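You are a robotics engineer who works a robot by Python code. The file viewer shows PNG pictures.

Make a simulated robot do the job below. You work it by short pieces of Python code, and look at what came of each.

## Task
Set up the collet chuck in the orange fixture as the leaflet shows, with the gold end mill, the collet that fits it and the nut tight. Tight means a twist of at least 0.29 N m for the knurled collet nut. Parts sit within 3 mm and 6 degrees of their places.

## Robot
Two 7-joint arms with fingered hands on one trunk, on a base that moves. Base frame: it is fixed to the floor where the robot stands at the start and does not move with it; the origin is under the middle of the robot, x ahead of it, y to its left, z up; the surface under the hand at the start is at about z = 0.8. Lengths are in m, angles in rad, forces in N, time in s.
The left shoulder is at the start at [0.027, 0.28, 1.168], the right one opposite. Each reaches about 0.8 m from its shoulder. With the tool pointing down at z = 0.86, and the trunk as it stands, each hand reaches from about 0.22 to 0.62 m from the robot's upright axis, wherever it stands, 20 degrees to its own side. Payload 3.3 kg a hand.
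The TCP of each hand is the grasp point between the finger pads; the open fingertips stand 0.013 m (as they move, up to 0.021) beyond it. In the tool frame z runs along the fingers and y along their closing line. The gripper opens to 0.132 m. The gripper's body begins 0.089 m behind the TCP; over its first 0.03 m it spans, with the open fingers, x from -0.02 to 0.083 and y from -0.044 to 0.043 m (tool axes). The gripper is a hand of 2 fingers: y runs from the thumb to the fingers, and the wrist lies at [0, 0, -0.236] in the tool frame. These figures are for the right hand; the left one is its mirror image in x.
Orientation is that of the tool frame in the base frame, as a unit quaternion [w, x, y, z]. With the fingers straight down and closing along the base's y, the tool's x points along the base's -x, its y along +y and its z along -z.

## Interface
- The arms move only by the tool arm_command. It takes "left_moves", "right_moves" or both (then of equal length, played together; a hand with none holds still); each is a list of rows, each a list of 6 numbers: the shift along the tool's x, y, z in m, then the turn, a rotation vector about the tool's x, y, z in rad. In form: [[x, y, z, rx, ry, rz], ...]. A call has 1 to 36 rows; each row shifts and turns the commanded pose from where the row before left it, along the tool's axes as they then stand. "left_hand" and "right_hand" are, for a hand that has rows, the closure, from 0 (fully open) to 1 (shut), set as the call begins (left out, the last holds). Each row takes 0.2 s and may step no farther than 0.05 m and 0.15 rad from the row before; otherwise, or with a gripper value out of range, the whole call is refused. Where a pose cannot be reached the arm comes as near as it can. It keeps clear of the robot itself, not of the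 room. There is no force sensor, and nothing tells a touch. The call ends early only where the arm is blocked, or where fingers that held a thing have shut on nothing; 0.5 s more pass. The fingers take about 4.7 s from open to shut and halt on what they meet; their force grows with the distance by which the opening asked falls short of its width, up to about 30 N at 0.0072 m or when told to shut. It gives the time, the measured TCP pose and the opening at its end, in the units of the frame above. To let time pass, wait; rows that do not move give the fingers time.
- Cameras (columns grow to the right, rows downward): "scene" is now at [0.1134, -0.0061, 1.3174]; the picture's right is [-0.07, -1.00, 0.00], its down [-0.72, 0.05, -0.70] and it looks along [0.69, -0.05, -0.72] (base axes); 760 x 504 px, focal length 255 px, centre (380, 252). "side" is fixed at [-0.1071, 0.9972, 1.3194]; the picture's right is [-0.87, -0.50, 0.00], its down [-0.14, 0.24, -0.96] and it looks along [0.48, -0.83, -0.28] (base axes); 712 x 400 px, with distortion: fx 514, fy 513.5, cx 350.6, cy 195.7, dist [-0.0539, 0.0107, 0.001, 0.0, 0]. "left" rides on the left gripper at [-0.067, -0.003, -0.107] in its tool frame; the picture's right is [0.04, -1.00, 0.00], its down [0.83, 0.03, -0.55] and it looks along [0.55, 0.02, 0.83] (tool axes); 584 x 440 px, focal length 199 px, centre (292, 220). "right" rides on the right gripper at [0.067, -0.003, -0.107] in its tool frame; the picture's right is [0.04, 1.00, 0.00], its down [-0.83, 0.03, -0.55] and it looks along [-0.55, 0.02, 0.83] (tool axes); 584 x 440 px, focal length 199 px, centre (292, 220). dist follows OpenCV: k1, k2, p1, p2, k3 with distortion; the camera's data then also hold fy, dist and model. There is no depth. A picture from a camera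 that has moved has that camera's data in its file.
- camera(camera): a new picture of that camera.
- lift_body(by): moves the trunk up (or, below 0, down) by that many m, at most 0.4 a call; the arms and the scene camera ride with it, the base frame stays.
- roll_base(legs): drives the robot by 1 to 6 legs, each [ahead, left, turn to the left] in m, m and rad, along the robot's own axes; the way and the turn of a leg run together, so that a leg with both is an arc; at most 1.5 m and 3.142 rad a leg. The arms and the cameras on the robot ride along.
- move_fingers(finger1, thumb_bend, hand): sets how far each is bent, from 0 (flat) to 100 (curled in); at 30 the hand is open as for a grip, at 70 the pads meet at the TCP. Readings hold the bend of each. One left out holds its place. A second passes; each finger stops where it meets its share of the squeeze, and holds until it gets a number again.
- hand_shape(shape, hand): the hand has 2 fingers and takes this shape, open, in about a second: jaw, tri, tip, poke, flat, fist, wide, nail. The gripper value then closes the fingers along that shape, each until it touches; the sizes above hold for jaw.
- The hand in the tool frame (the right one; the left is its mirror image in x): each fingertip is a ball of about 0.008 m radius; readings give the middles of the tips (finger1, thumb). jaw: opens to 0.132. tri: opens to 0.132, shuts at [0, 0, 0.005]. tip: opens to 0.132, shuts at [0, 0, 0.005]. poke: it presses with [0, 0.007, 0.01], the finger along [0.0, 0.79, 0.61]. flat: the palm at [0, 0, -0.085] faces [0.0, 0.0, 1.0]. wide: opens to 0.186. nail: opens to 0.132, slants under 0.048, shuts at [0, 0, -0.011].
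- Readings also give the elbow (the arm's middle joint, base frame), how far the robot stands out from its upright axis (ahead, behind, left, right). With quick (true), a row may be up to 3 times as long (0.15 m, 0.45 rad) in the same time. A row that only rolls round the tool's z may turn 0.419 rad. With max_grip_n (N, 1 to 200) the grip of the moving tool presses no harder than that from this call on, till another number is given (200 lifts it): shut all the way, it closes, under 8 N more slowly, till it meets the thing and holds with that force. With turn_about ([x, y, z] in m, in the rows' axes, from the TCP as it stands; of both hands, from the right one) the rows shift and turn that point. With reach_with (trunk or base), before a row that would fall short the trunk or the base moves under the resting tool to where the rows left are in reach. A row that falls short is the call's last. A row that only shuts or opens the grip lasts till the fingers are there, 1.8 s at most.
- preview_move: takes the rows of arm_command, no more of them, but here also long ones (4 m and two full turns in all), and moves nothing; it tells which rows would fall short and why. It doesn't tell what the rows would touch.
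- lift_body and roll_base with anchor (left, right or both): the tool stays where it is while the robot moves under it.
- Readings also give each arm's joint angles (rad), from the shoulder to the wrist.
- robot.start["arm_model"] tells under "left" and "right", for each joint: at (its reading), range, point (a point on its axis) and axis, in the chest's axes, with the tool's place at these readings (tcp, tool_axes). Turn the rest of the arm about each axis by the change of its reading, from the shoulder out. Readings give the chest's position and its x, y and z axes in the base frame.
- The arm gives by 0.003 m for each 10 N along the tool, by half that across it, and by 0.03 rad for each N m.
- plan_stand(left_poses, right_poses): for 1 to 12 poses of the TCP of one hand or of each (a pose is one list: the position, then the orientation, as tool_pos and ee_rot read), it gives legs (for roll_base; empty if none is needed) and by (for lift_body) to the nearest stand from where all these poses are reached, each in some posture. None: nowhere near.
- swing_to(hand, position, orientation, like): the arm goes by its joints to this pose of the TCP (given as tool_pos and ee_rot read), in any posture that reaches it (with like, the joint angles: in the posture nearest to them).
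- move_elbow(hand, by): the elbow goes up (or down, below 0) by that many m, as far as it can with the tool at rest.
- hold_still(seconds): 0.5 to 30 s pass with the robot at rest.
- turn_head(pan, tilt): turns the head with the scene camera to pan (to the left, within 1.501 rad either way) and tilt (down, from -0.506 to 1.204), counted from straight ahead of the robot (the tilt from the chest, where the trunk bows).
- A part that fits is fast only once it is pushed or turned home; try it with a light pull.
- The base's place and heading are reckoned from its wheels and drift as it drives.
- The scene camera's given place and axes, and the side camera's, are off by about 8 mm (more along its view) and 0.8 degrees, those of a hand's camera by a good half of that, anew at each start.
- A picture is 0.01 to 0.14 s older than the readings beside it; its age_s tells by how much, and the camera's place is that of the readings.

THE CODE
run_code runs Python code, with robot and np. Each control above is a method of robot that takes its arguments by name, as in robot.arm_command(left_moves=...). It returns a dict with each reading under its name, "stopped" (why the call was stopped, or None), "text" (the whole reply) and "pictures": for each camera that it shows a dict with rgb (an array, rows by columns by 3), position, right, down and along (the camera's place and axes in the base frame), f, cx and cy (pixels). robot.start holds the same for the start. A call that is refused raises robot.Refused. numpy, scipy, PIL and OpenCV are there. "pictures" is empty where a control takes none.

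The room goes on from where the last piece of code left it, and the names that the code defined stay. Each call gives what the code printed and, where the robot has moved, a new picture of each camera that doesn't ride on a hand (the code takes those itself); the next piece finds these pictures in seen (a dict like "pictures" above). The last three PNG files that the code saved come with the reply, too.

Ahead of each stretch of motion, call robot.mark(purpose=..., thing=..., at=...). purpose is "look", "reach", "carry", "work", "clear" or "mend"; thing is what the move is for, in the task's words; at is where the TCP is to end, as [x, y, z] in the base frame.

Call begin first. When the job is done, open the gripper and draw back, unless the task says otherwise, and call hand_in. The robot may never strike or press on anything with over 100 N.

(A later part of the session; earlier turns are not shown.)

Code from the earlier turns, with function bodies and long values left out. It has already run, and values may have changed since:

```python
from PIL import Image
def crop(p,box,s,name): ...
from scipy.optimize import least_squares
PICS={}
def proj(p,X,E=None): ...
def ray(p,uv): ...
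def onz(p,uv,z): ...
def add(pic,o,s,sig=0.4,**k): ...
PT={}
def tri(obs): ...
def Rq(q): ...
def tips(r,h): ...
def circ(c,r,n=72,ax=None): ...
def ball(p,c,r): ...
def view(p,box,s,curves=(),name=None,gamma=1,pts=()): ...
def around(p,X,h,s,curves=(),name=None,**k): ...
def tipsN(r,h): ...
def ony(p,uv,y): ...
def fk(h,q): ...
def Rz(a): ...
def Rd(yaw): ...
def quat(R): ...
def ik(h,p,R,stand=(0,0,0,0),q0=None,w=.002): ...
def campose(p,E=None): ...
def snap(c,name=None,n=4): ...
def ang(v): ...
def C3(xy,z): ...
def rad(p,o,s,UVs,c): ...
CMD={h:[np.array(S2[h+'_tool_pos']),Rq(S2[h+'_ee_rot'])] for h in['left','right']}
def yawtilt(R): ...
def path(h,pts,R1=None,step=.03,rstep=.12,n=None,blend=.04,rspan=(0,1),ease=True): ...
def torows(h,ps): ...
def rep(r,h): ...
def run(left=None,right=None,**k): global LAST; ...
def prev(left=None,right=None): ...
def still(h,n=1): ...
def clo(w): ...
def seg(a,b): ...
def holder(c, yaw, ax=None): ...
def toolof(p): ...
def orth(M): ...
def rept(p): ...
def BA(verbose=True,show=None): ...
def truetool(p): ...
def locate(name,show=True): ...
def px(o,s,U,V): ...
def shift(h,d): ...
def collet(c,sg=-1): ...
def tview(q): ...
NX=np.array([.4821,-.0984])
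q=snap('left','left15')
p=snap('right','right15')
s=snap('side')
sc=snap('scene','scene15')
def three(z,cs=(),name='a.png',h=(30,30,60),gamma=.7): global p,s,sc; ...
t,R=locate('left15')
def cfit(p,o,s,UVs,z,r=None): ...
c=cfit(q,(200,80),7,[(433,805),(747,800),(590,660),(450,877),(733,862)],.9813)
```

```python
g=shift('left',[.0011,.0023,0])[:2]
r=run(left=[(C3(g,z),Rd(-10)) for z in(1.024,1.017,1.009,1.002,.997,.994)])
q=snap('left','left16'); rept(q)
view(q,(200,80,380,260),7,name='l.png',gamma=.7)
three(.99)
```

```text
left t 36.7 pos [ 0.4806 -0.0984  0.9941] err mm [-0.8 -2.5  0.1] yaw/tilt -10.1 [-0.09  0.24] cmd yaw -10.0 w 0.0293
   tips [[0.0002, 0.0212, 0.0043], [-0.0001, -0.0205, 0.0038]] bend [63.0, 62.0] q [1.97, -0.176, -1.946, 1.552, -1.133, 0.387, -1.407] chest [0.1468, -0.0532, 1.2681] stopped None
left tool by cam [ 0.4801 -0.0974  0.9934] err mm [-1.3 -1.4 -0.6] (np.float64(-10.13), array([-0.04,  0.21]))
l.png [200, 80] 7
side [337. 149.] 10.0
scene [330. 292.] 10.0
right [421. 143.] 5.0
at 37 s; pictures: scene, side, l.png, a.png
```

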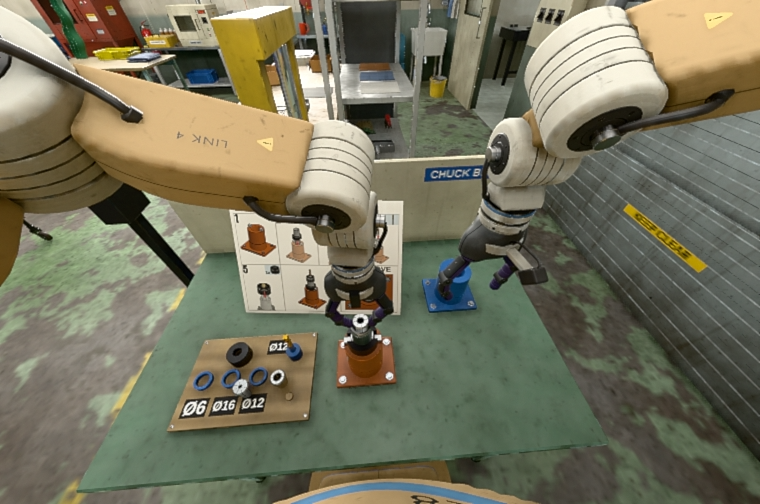

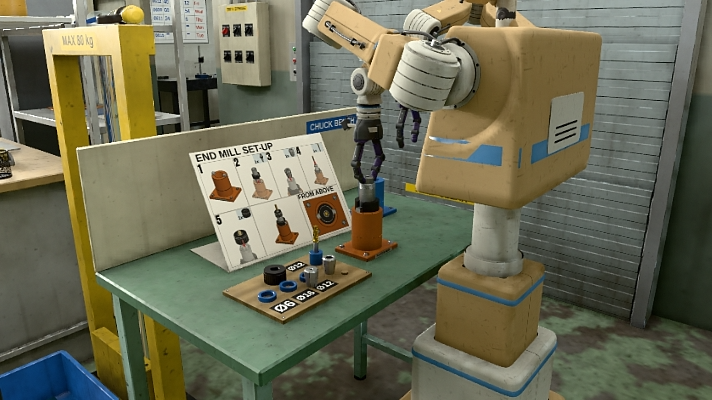

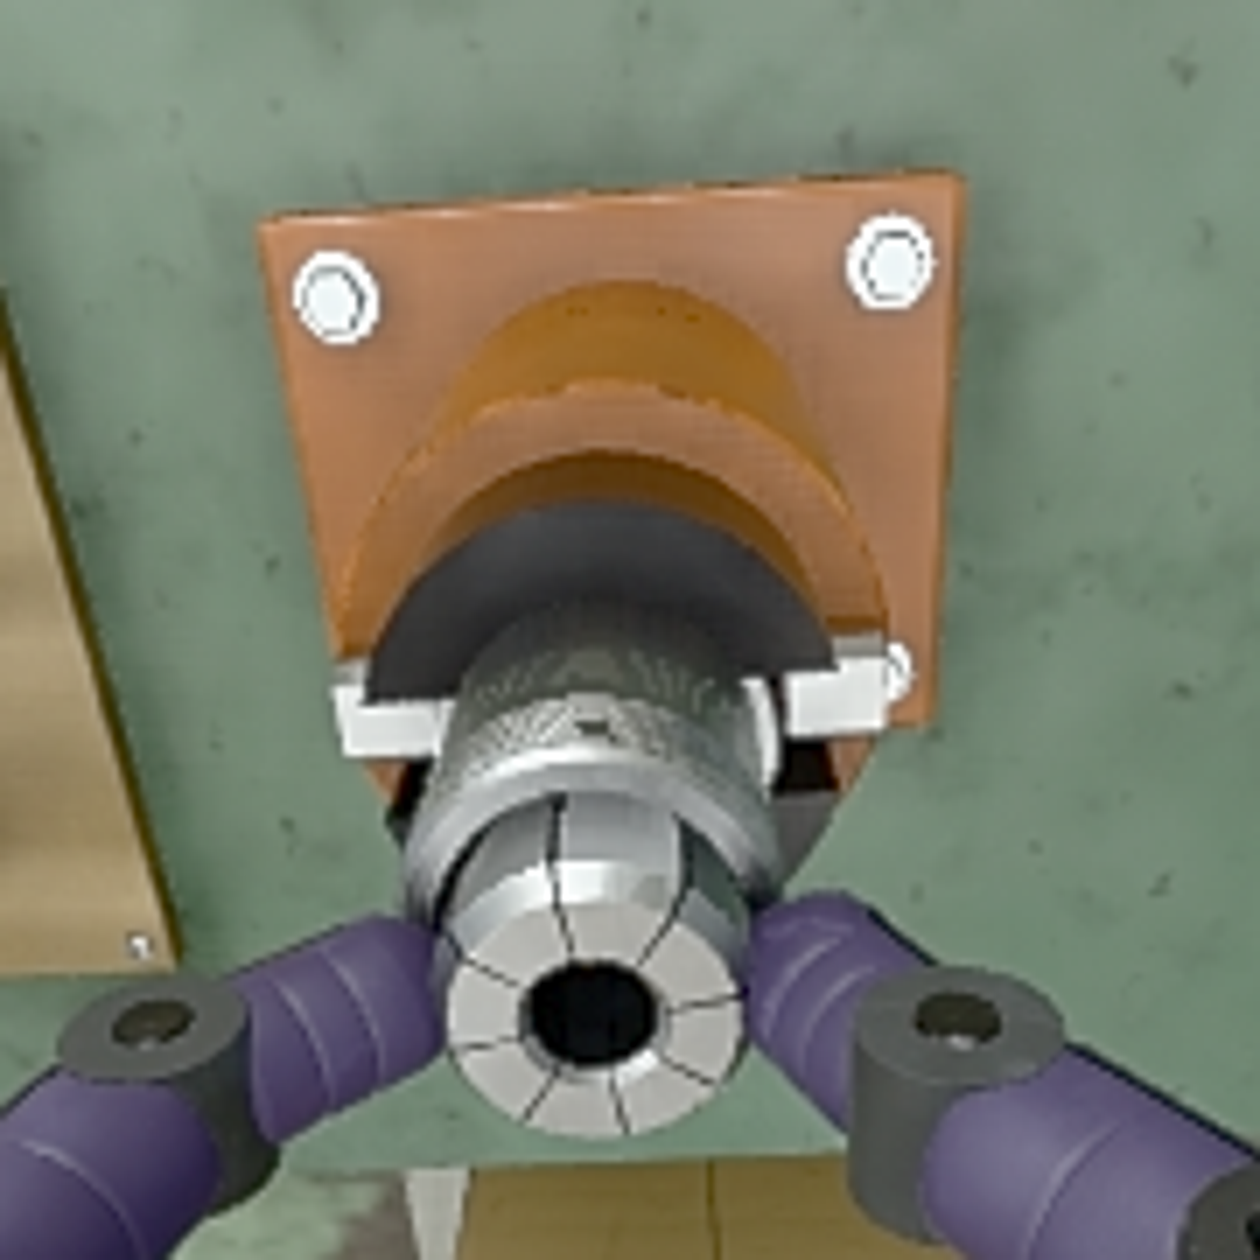

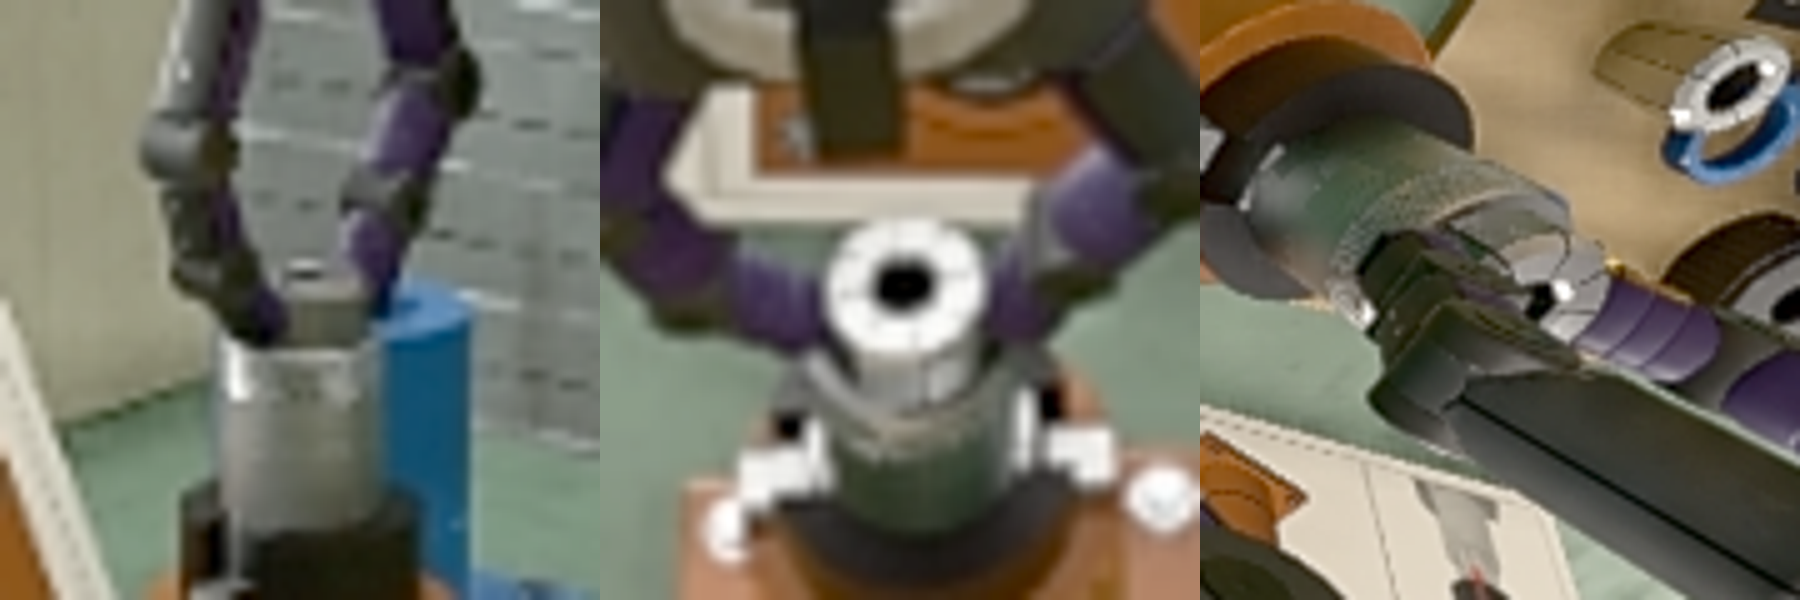

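```python
add('left16',(200,80),7,fFL=(336,297),fFR=(890,261),bNR=(138,945))
robot.mark(purpose='clear',thing='12 mm collet',at=list(C3(NX,1.02)))
r=run(left=[(C3(g,.9945),Rd(-10))]*2,left_hand=clo(.042))
q=snap('left','left17'); rept(q)
view(q,(200,80,380,260),7,name='l.png',gamma=.7)
three(.99,h=(30,30,40)); PICS['right17']=p; p['name']='right17'
around(p,C3(NX,.985),45,12,name='r.png',gamma=.7);
```

```text
left t 38.6 pos [ 0.4805 -0.0951  0.993 ] err mm [-0.9  0.8 -1.5] yaw/tilt -10.1 [-0.1   0.12] cmd yaw -10.0 w 0.0422
   tips [[-0.0007, 0.0287, 0.0045], [0.0, -0.0286, 0.0038]] bend [57.0, 57.0] q [1.969, -0.164, -1.944, 1.573, -1.131, 0.377, -1.4] chest [0.1468, -0.0532, 1.2681] stopped None
left tool by cam [ 0.4806 -0.0939  0.9932] err mm [-0.9  2.1 -1.3] (np.float64(-10.17), array([0.01, 0.12]))
l.png [200, 80] 7
side [337. 149.] 10.0
scene [330. 292.] 10.0
right [441. 163.] 7.5
r.png [432, 156] 12
at 39 s; pictures: scene, side, l.png, a.png, r.png
```

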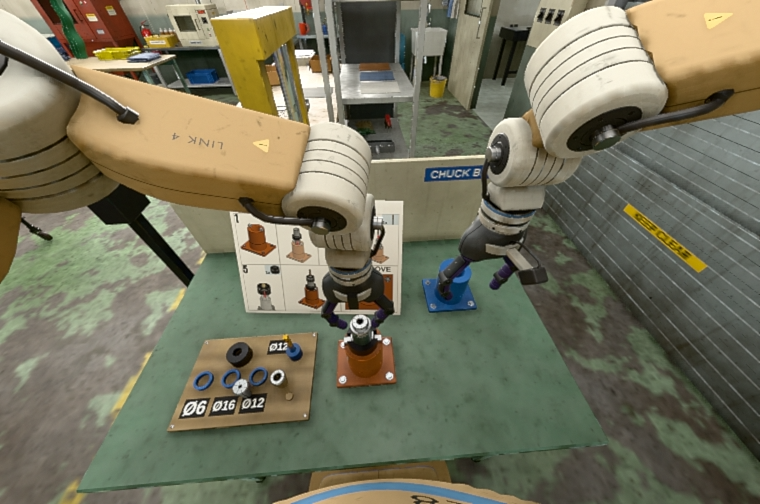

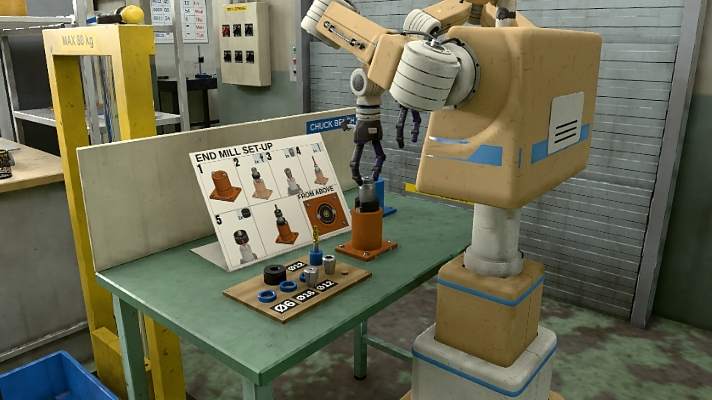

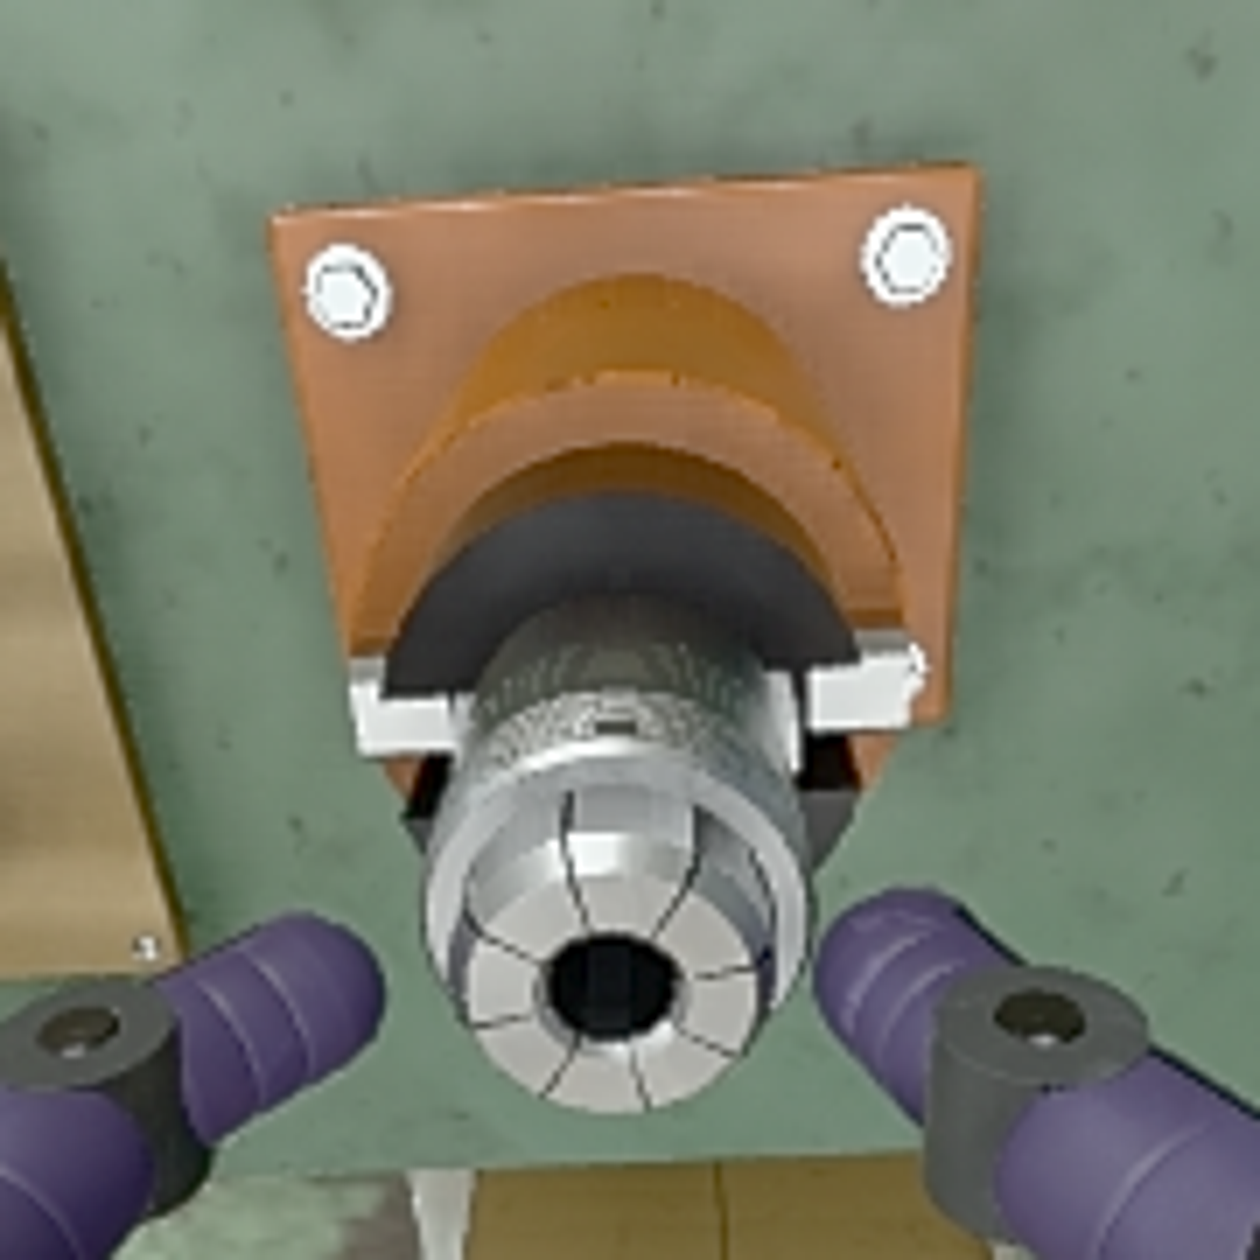

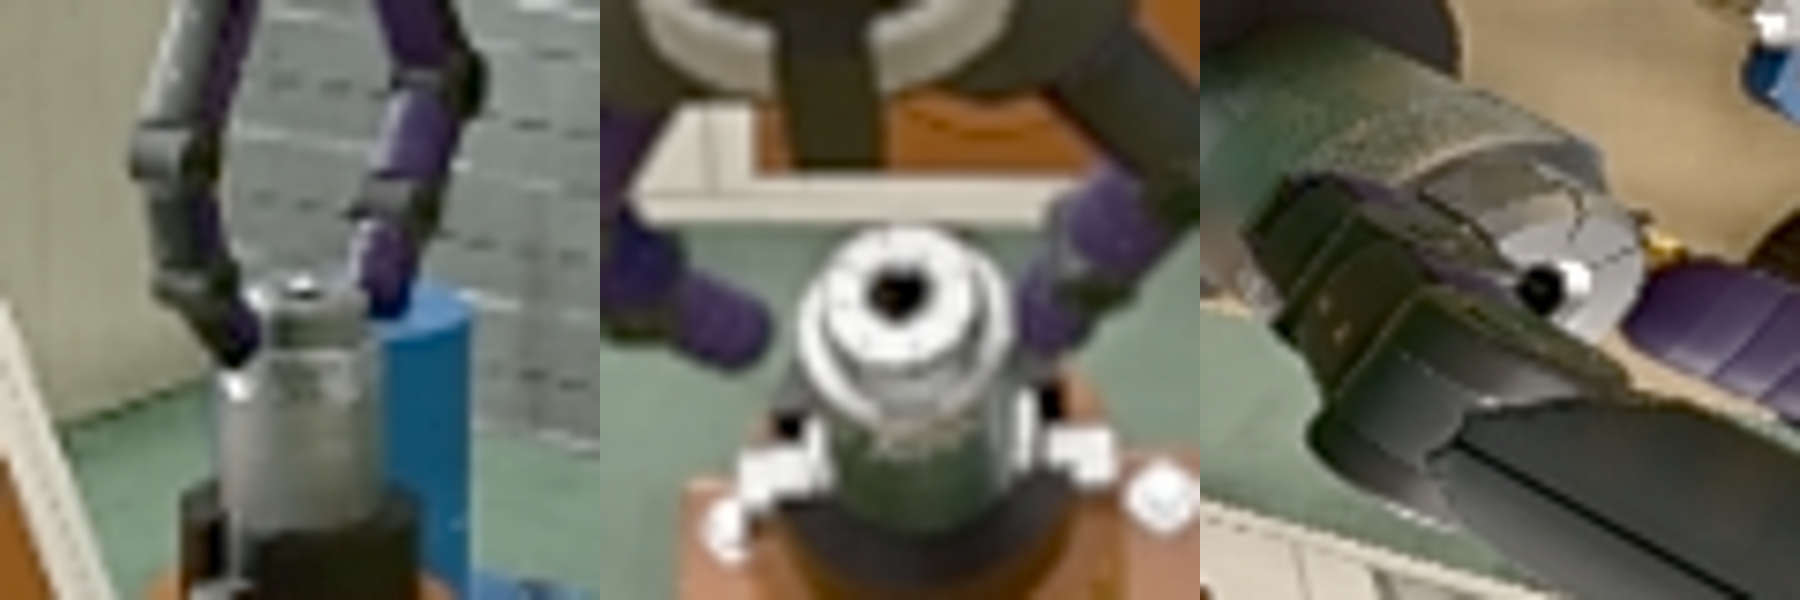

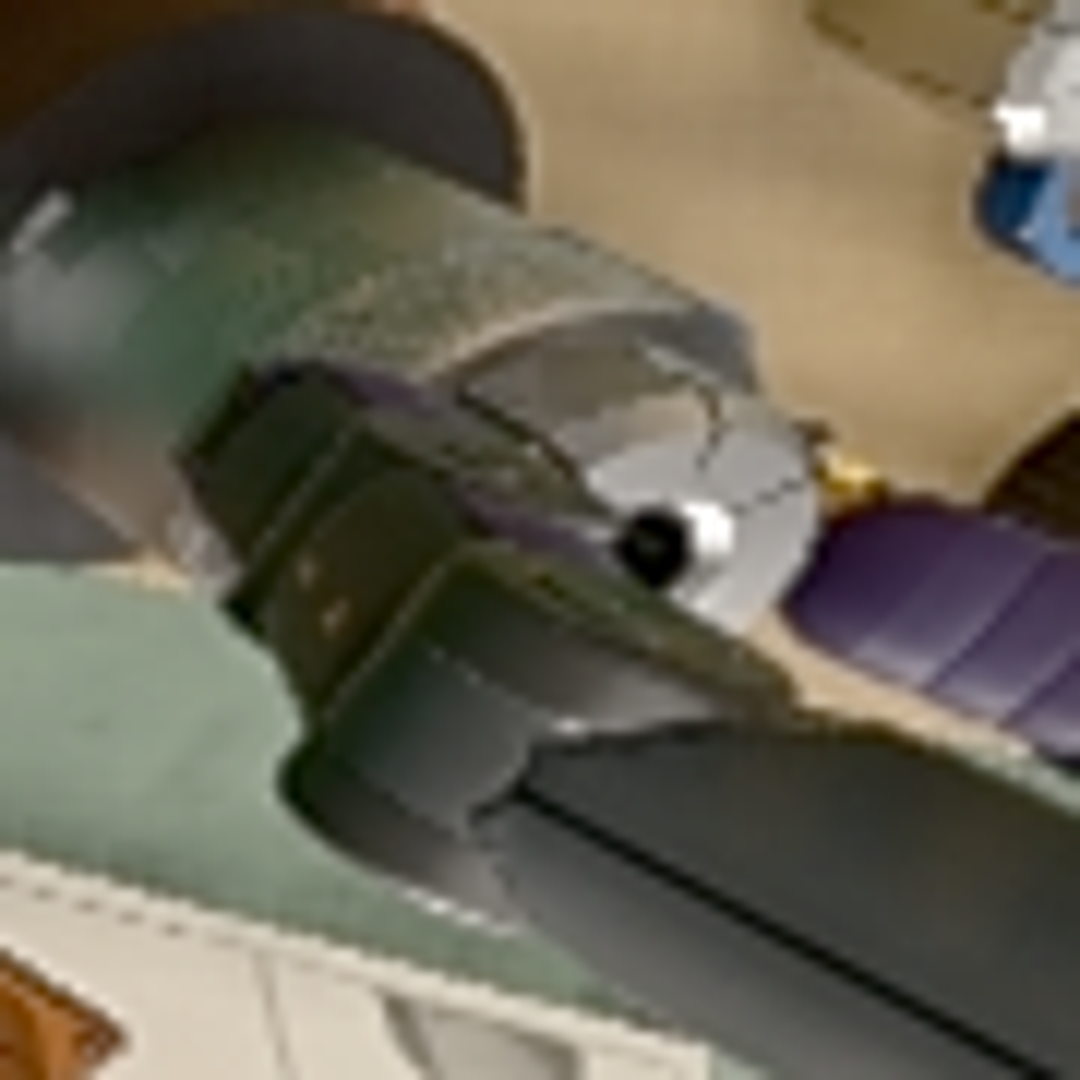

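```python
add('left17',(200,80),7,fFL=(347,292),fFR=(906,256),bNR=(146,946),ctop=(613,998))
MX=PT['mill'][:2].copy()
robot.mark(purpose='reach',thing='gold end mill',at=list(C3(MX,.8825)))
r=run(left=path('left',[C3(g,1.045),C3(MX,1.0),C3(MX,.93)],Rd(-10),blend=.035))
q=snap('left','left18'); rept(q)
view(q,(130,60,400,270),5,name='l.png',gamma=.7)
view(q,(384,40,584,300),4,name='l2.png',gamma=.7)
p=snap('right','right18'); view(p,(370,85,584,235),7,name='r.png',gamma=.7);
```

```text
left t 41.8 pos [0.5309 0.0609 0.9298] err mm [-2.3  1.1 -0.2] yaw/tilt -10.44 [0. 0.] cmd yaw -10.0 w 0.0422
   tips [[-0.0007, 0.0287, 0.0045], [0.0, -0.0286, 0.0038]] bend [57.0, 57.0] q [1.866, 0.304, -2.131, 1.847, -1.047, 0.136, -1.649] chest [0.1458, -0.053, 1.2665] stopped None
left tool by cam [0.5317 0.0615 0.9312] err mm [-1.5  1.7  1.2] (np.float64(-10.15), array([-0.09, -0.03]))
l.png [130, 60] 5
l2.png [384, 40] 4
r.png [370, 85] 7
at 42 s; pictures: scene, side, l.png, l2.png, r.png
```

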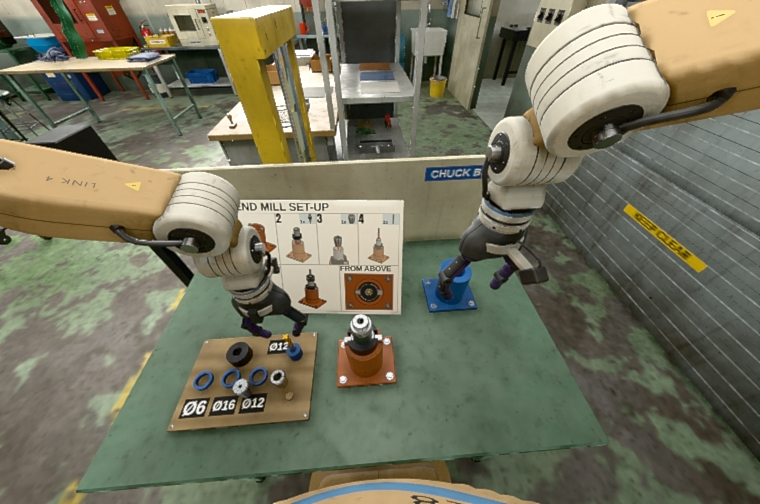

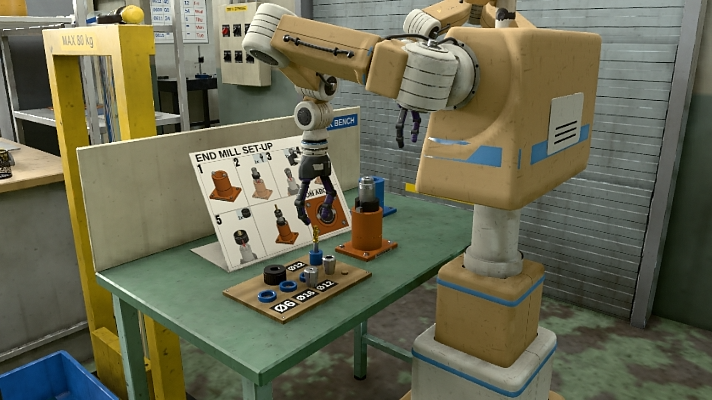

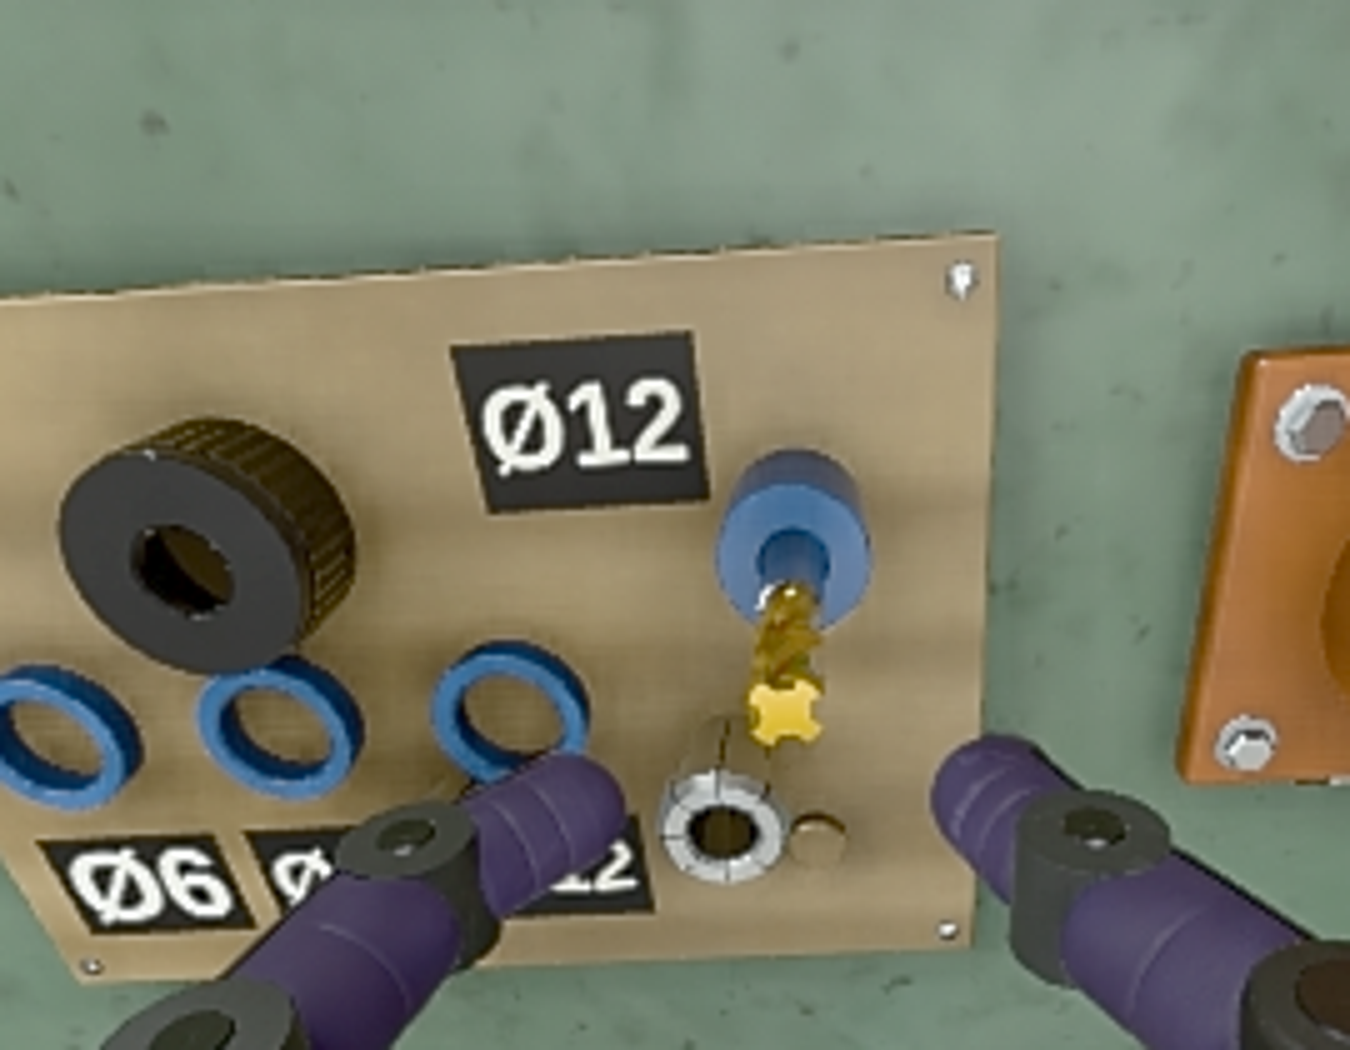

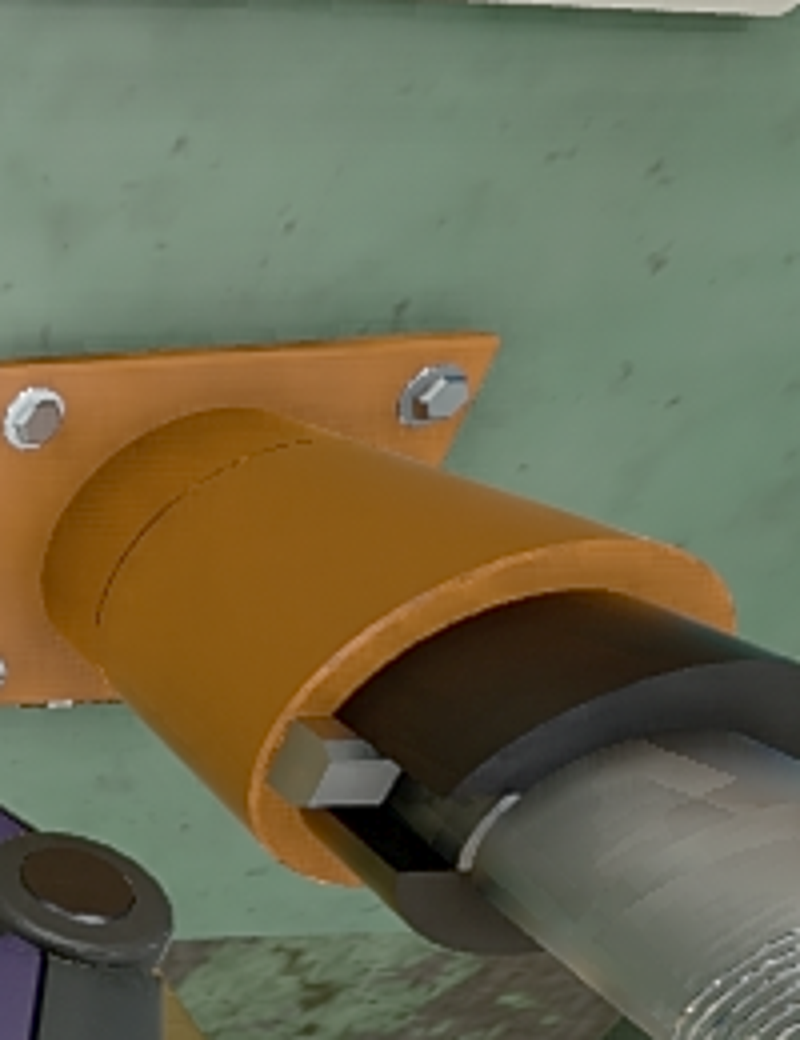

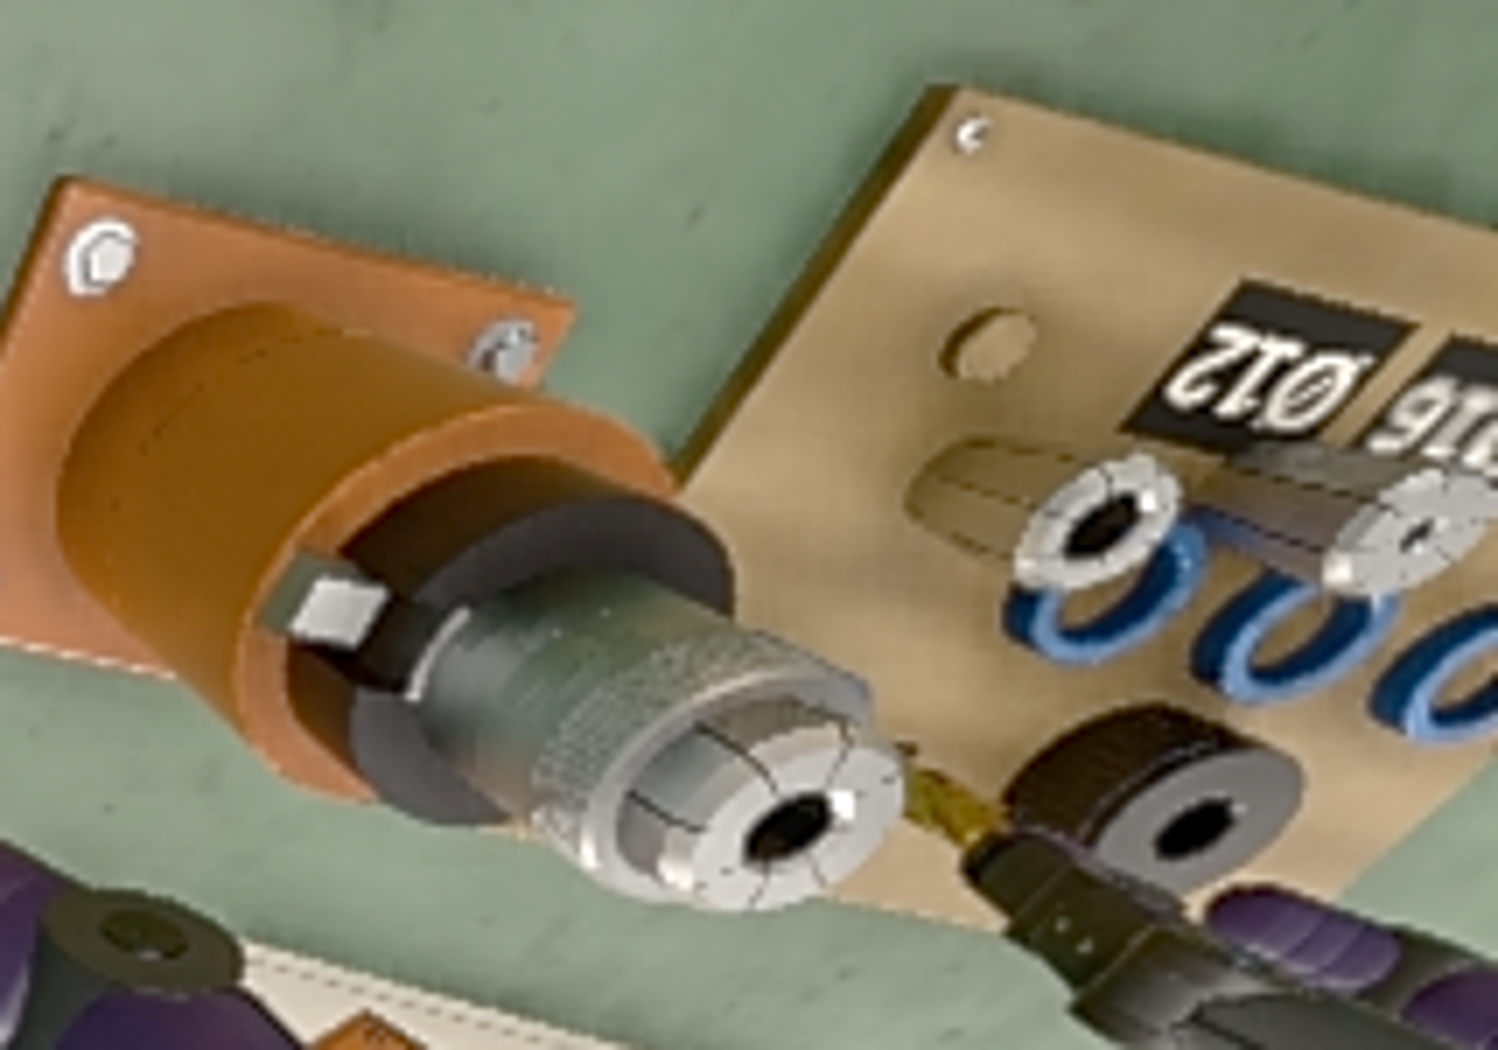

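```python
add('left18',(130,60),5,bFR=(960,279),bNR=(948,931),bNL=(91,966),nut=(186,571),c16=(722,835),mill=(785,714),fFL=(1311,423),fNL=(1246,743))
add('right18',(370,85),7,fNR=(100,257),fNL=(503,349),bNR=(971,134),peg=(995,344),c16=(1104,525),c6=(1418,532),nut=(1199,828),kR=(337,609),ctop=(793,826))
add('right18',(0,0),1)
BA(show=['mill','nut','ntop','ctop'])
t,R=truetool(q); print(t,R.T@(PT['mill']-t))
print('sleeve',cfit(q,(130,60),5,[(717,555),(872,558),(795,480),(745,612),(845,613)],.8385))
```

```text
scene [ 0.0051 -0.005   0.0062 -0.0082 -0.0101  0.0044] [0.0014 0.0014 0.0011 0.0025 0.0021 0.0018]
side [-0.0015  0.0022 -0.0054 -0.0042 -0.0003 -0.004 ] [0.0028 0.0026 0.0031 0.0021 0.0022 0.0026]
left [ 0.0052 -0.0054 -0.0042  0.0068 -0.0067  0.0018] [0.0004 0.0004 0.0006 0.0021 0.0017 0.0017]
right [-0.0016 -0.0008 -0.0025 -0.0069 -0.0029  0.0022] [0.0004 0.0004 0.0006 0.0018 0.0015 0.0016]
G [-0.0005  0.0004  0.0005] [0.001  0.0011 0.0013]
p_left0 [-0.4  0.1  0.4]; p_left10 [ 0.  -0.8 -0.4]; p_left11 [-0.4 -0.6  0.3]; p_left15 [ 0.6 -0.4  0.2]; p_left16 [ 0.5 -1.   0.3]; p_left17 [-0.2 -1.6 -0.2]; p_left18 [-0.2  0.  -0.5]; p_left2 [ 0.1 -0.1 -0.1]; p_right0 [-0.2  0.1 -0.2]; p_right10 [0.5 0.1 0.3]; p_right18 [0.5 0.8 0.2]; p_right2 [ 0.4  0.9 -0.3]; p_right3 [0.5 1.1 0.1]; p_right4 [-1.2 -0.7  0.3]; p_right5 [-0.2  0.2 -0.1]; p_right6 [ 1.2 -0.8  0. ]; p_right7 [-0.8  1.3 -0.1]; p_right8 [-0.5  0.3  0. ]; p_right9 [-0.9  0.5 -0.3]; p_scene0 [ 0.6 -0.4  0.1]; p_scene2 [-0.3  0.1 -0.1]; p_scene9 [ 0.1 -0.   0. ]; 
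mill [0.5331 0.0601 0.9041] [0.0005 0.0005 0.0007]
nut [0.5592 0.1854 0.8378] [0.0007 0.0006 0.0008]
ntop [ 0.4824 -0.0978  0.9814] [0.0006 0.0006 0.0007]
ctop [ 0.4815 -0.0978  0.9929] [0.0006 0.0006 0.0008]
res scene0 kL [ 0.233  -0.6798]
known Tleft [-0.8983 -0.9761]
known Tleft [-0.7118  0.2891]
known Tright [ 0.7587 -0.4752]
known Tright [-0.5778  0.0899]
known Tright [-0.6792 -0.1139]
known Tright [0.1877 0.4466]
known Tleft [-0.0342 -0.149 ]
known Tleft [-0.1755  0.3411]
[0.5315 0.0616 0.9307] [-0.0019 -0.0012  0.0266]
fit [0.5341 0.0597 0.016 ] [ 0.  -0.  -0.  -0.1  0. ]
sleeve [0.5341 0.0597]
at 42 s; pictures: none, as the robot has not moved
```

```python
MX=np.array([.5333,.0600])
g=MX+[.0014,-.0004]
r=run(left=path('left',[C3(g,.8825)],step=.015)+[(C3(g,.8825),Rd(-10))],left_hand=clo(.026))
q=snap('left','left19'); rept(q)
view(q,(130,60,400,270),5,name='l.png',gamma=.7)
view(tview(q),(235,150,335,270),10,[circ([0,-.0002,.8825-z],r) for z,r in[(.904,.0065),(.864,.0065),(.8385,.016),(.8385,.006)]],name='l2.png',gamma=.7);
```

```text
left t 43.4 pos [0.5334 0.0613 0.8821] err mm [-1.3  1.7 -0.4] yaw/tilt -10.44 [0.01 0.11] cmd yaw -10.0 w 0.0257
   tips [[0.0003, 0.0215, 0.0048], [0.0007, -0.0217, 0.0049]] bend [62.0, 62.0] q [1.742, 0.272, -2.182, 1.752, -0.988, 0.054, -1.702] chest [0.1459, -0.0531, 1.2665] stopped None
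left tool by cam [0.5337 0.061  0.8812] err mm [-1.   1.4 -1.3] (np.float64(-10.17), array([0.01, 0.04]))
l.png [130, 60] 5
l2.png [235, 150] 10
at 43 s; pictures: scene, side, l.png, l2.png
```

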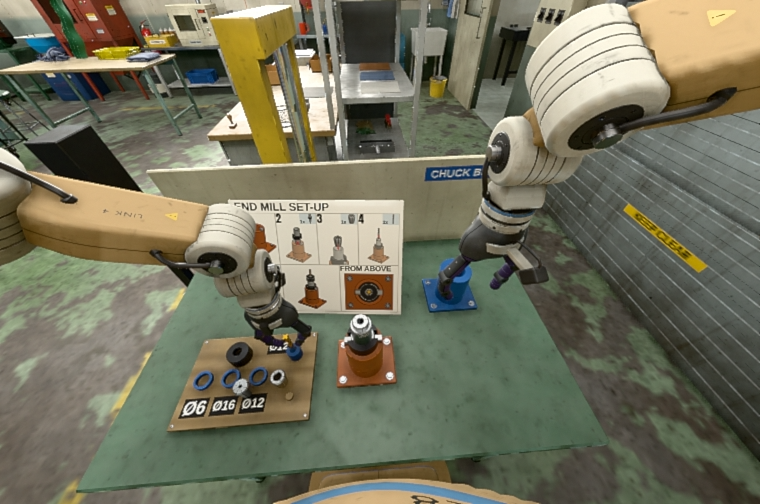

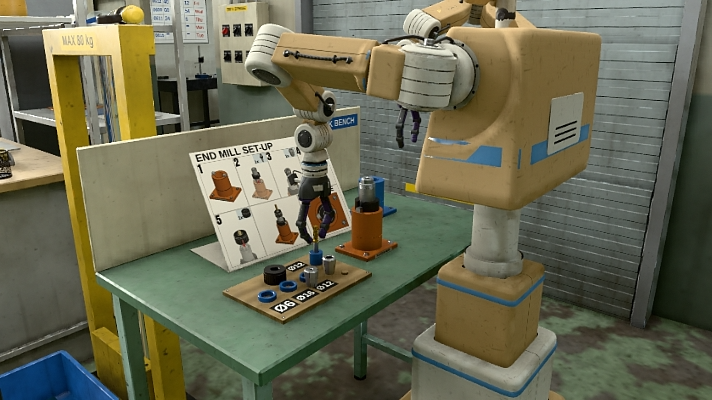

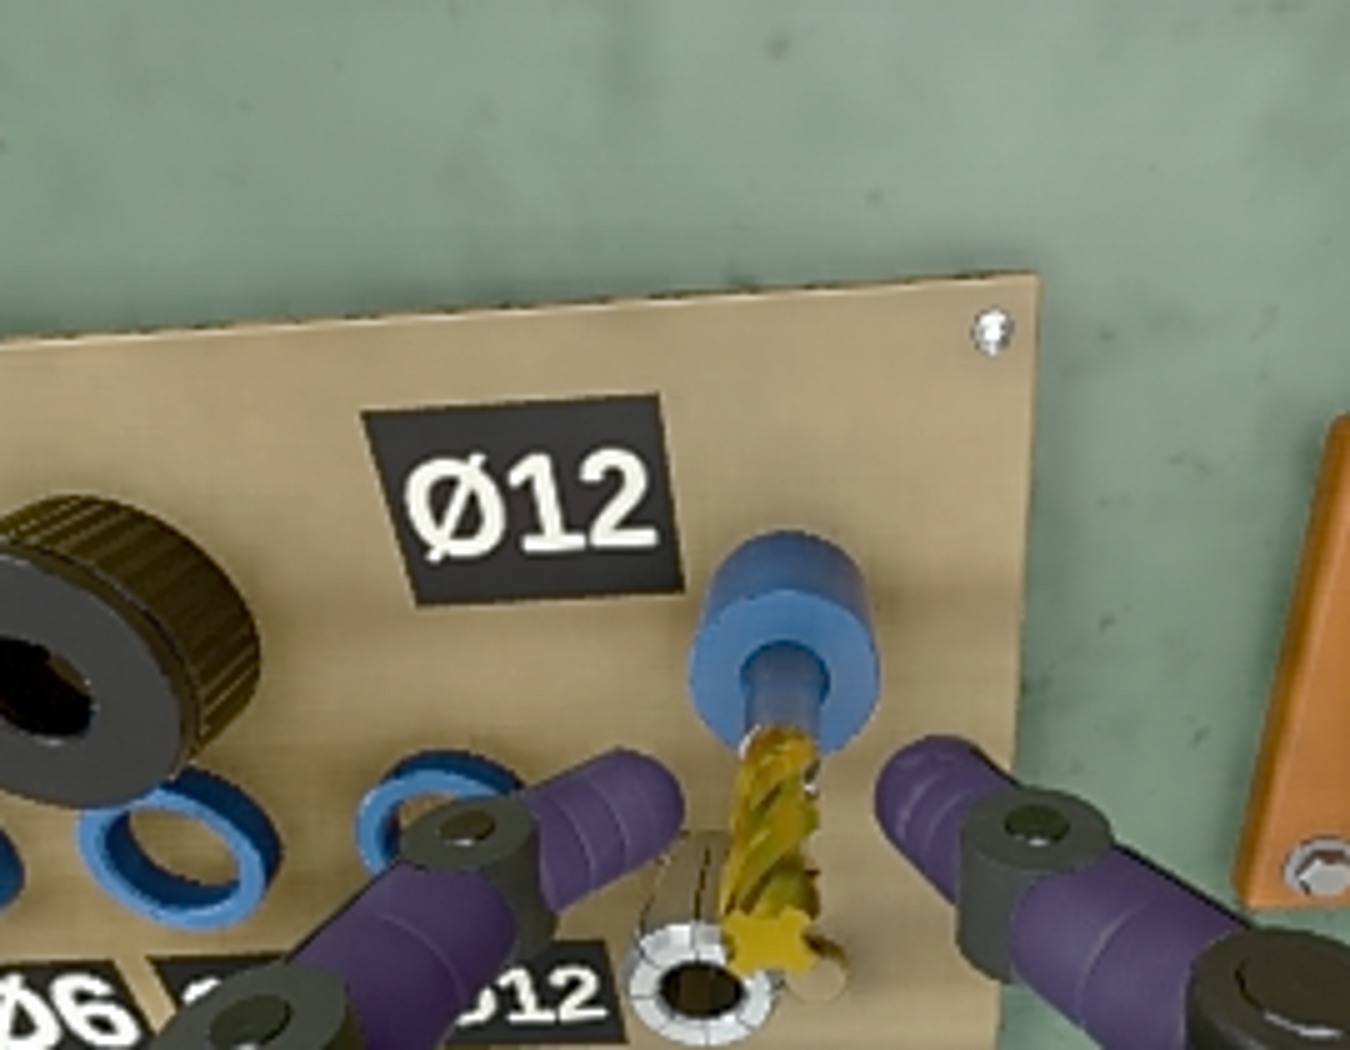

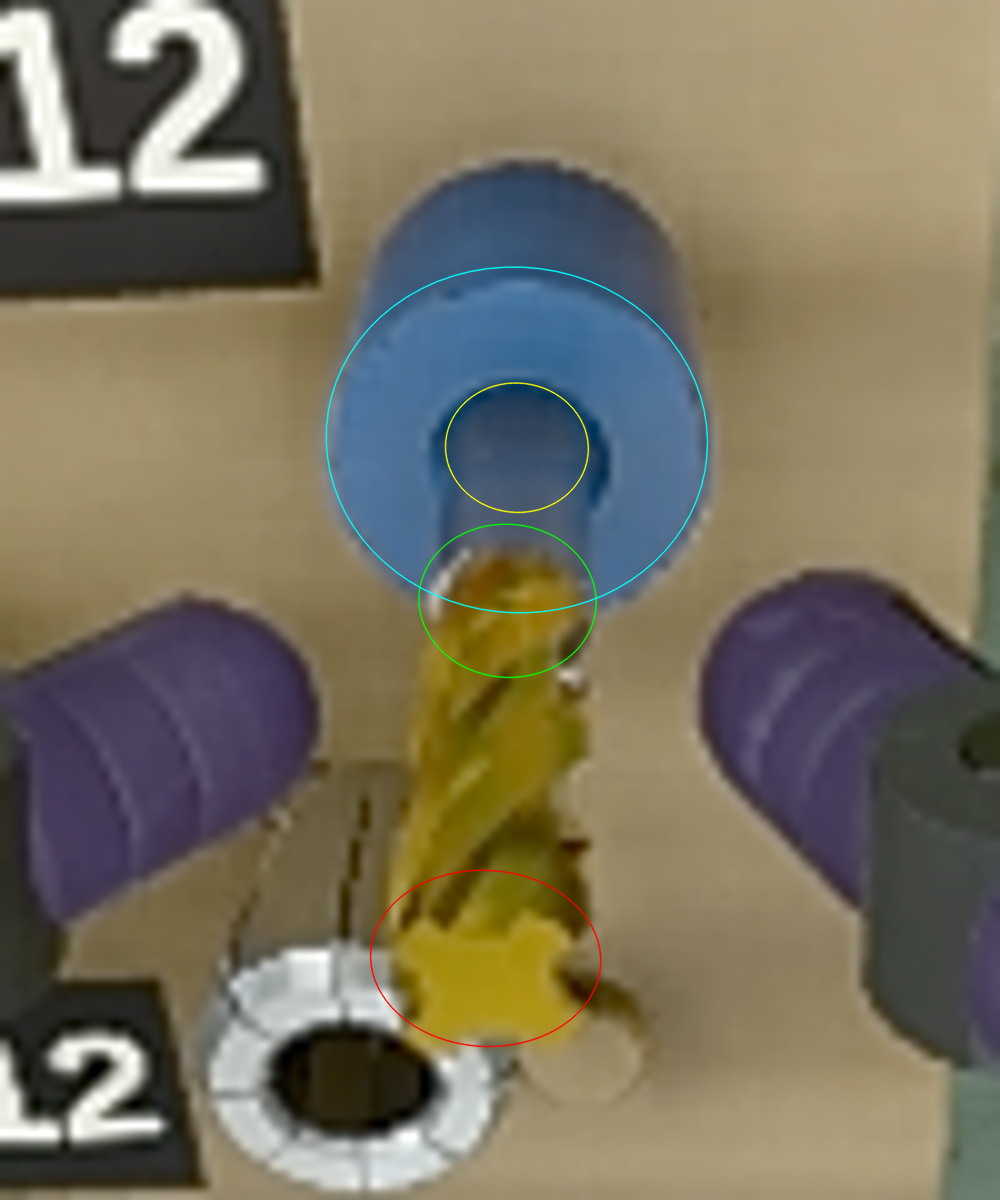

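```python
add('left19',(130,60),5,bFR=(992,331),fNL=(1320,873))
add('left19',(235,150),10,mill=(486,985),c16=(354,1083))
add('left18',(130,60),5,slv=(794,560)); add('left19',(235,150),10,slv=(520,461)); add('left0',(200,0),7,slv=(1107,279)); add('right2',(315,25),6,slv=(743,574)); add('right0',(340,130),8,slv=(307,648))
BA(show=['mill','slv','ctop'])
t,R=truetool(q); print(t,R.T@(PT['mill']-t),R.T@(PT['slv']-t))
```

```text
scene [ 0.0051 -0.005   0.0062 -0.0081 -0.0101  0.0043] [0.0014 0.0014 0.0011 0.0025 0.0021 0.0018]
side [-0.0015  0.0023 -0.0055 -0.0041 -0.0003 -0.0042] [0.0028 0.0026 0.003  0.0021 0.0022 0.0026]
left [ 0.0052 -0.0053 -0.0042  0.0071 -0.0067  0.0015] [0.0004 0.0004 0.0006 0.002  0.0017 0.0017]
right [-0.0016 -0.0008 -0.0026 -0.0069 -0.003   0.0021] [0.0004 0.0004 0.0006 0.0018 0.0015 0.0016]
G [-0.0005  0.0004  0.0005] [0.001  0.0011 0.0013]
p_left0 [-0.5  0.1  0.4]; p_left10 [ 0.  -0.7 -0.5]; p_left11 [-0.4 -0.6  0.2]; p_left15 [ 0.6 -0.4  0.2]; p_left16 [ 0.5 -1.   0.3]; p_left17 [-0.2 -1.6 -0.2]; p_left18 [-0.2  0.1 -0.5]; p_left19 [ 0.4 -0.6  0.1]; p_left2 [-0.  -0.1 -0.1]; p_right0 [-0.2  0.1 -0.2]; p_right10 [0.5 0.2 0.3]; p_right18 [0.5 0.9 0.1]; p_right2 [ 0.5  0.8 -0.3]; p_right3 [0.5 1.1 0.1]; p_right4 [-1.2 -0.7  0.3]; p_right5 [-0.2  0.2 -0.1]; p_right6 [ 1.3 -0.8  0. ]; p_right7 [-0.8  1.3 -0. ]; p_right8 [-0.5  0.3  0.1]; p_right9 [-0.9  0.5 -0.3]; p_scene0 [ 0.6 -0.4  0.1]; p_scene2 [-0.4  0.1 -0.1]; p_scene9 [ 0.1 -0.   0. ]; 
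mill [0.5332 0.0602 0.9039] [0.0005 0.0005 0.0006]
slv [0.5337 0.0601 0.8386] [0.0006 0.0005 0.0009]
ctop [ 0.4814 -0.0978  0.993 ] [0.0006 0.0006 0.0008]
res scene0 kL [ 0.233  -0.6766]
res left19 fNL [ 0.1025 -0.7206]
known Tleft [-0.9089 -0.9948]
known Tleft [-0.7521  0.3268]
known Tright [ 0.7267 -0.4791]
known Tright [-0.5591  0.084 ]
known Tright [-0.7051 -0.1185]
known Tright [0.1899 0.4409]
known Tleft [-0.0532 -0.1532]
known Tleft [-0.2088  0.3639]
[0.5341 0.0604 0.8813] [ 0.0008 -0.0003 -0.0227] [ 0.0003 -0.0004  0.0426]
at 43 s; pictures: none, as the robot has not moved
```

```python
r=run(left=path('left',[shift('left',[.0009,0,0])],n=1)*5,left_hand=1.0,max_grip_n=15)
q=snap('left','left20'); rept(q)
MC=[circ([0,-.0002,.8813-z],r) for z,r in[(.904,.0065),(.866,.0065),(.8385,.006),(.809,.006)]]
view(tview(q),(235,150,335,270),10,MC,name='l2.png',gamma=.7);
```

```text
left t 45.7 pos [0.5333 0.0605 0.8815] err mm [-0.5  0.7 -1. ] yaw/tilt -10.33 [0. 0.] cmd yaw -10.0 w 0.0072
   tips [[-0.0003, 0.0109, 0.0047], [0.0005, -0.0114, 0.0038]] bend [68.0, 68.0] q [1.744, 0.274, -2.18, 1.758, -0.99, 0.051, -1.698] chest [0.1459, -0.053, 1.2665] stopped None
left tool by cam [0.533  0.0604 0.8804] err mm [-0.8  0.6 -2.1] (np.float64(-10.2), array([-0.02,  0.05]))
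l2.png [235, 150] 10
at 46 s; pictures: scene, side, l2.png
```

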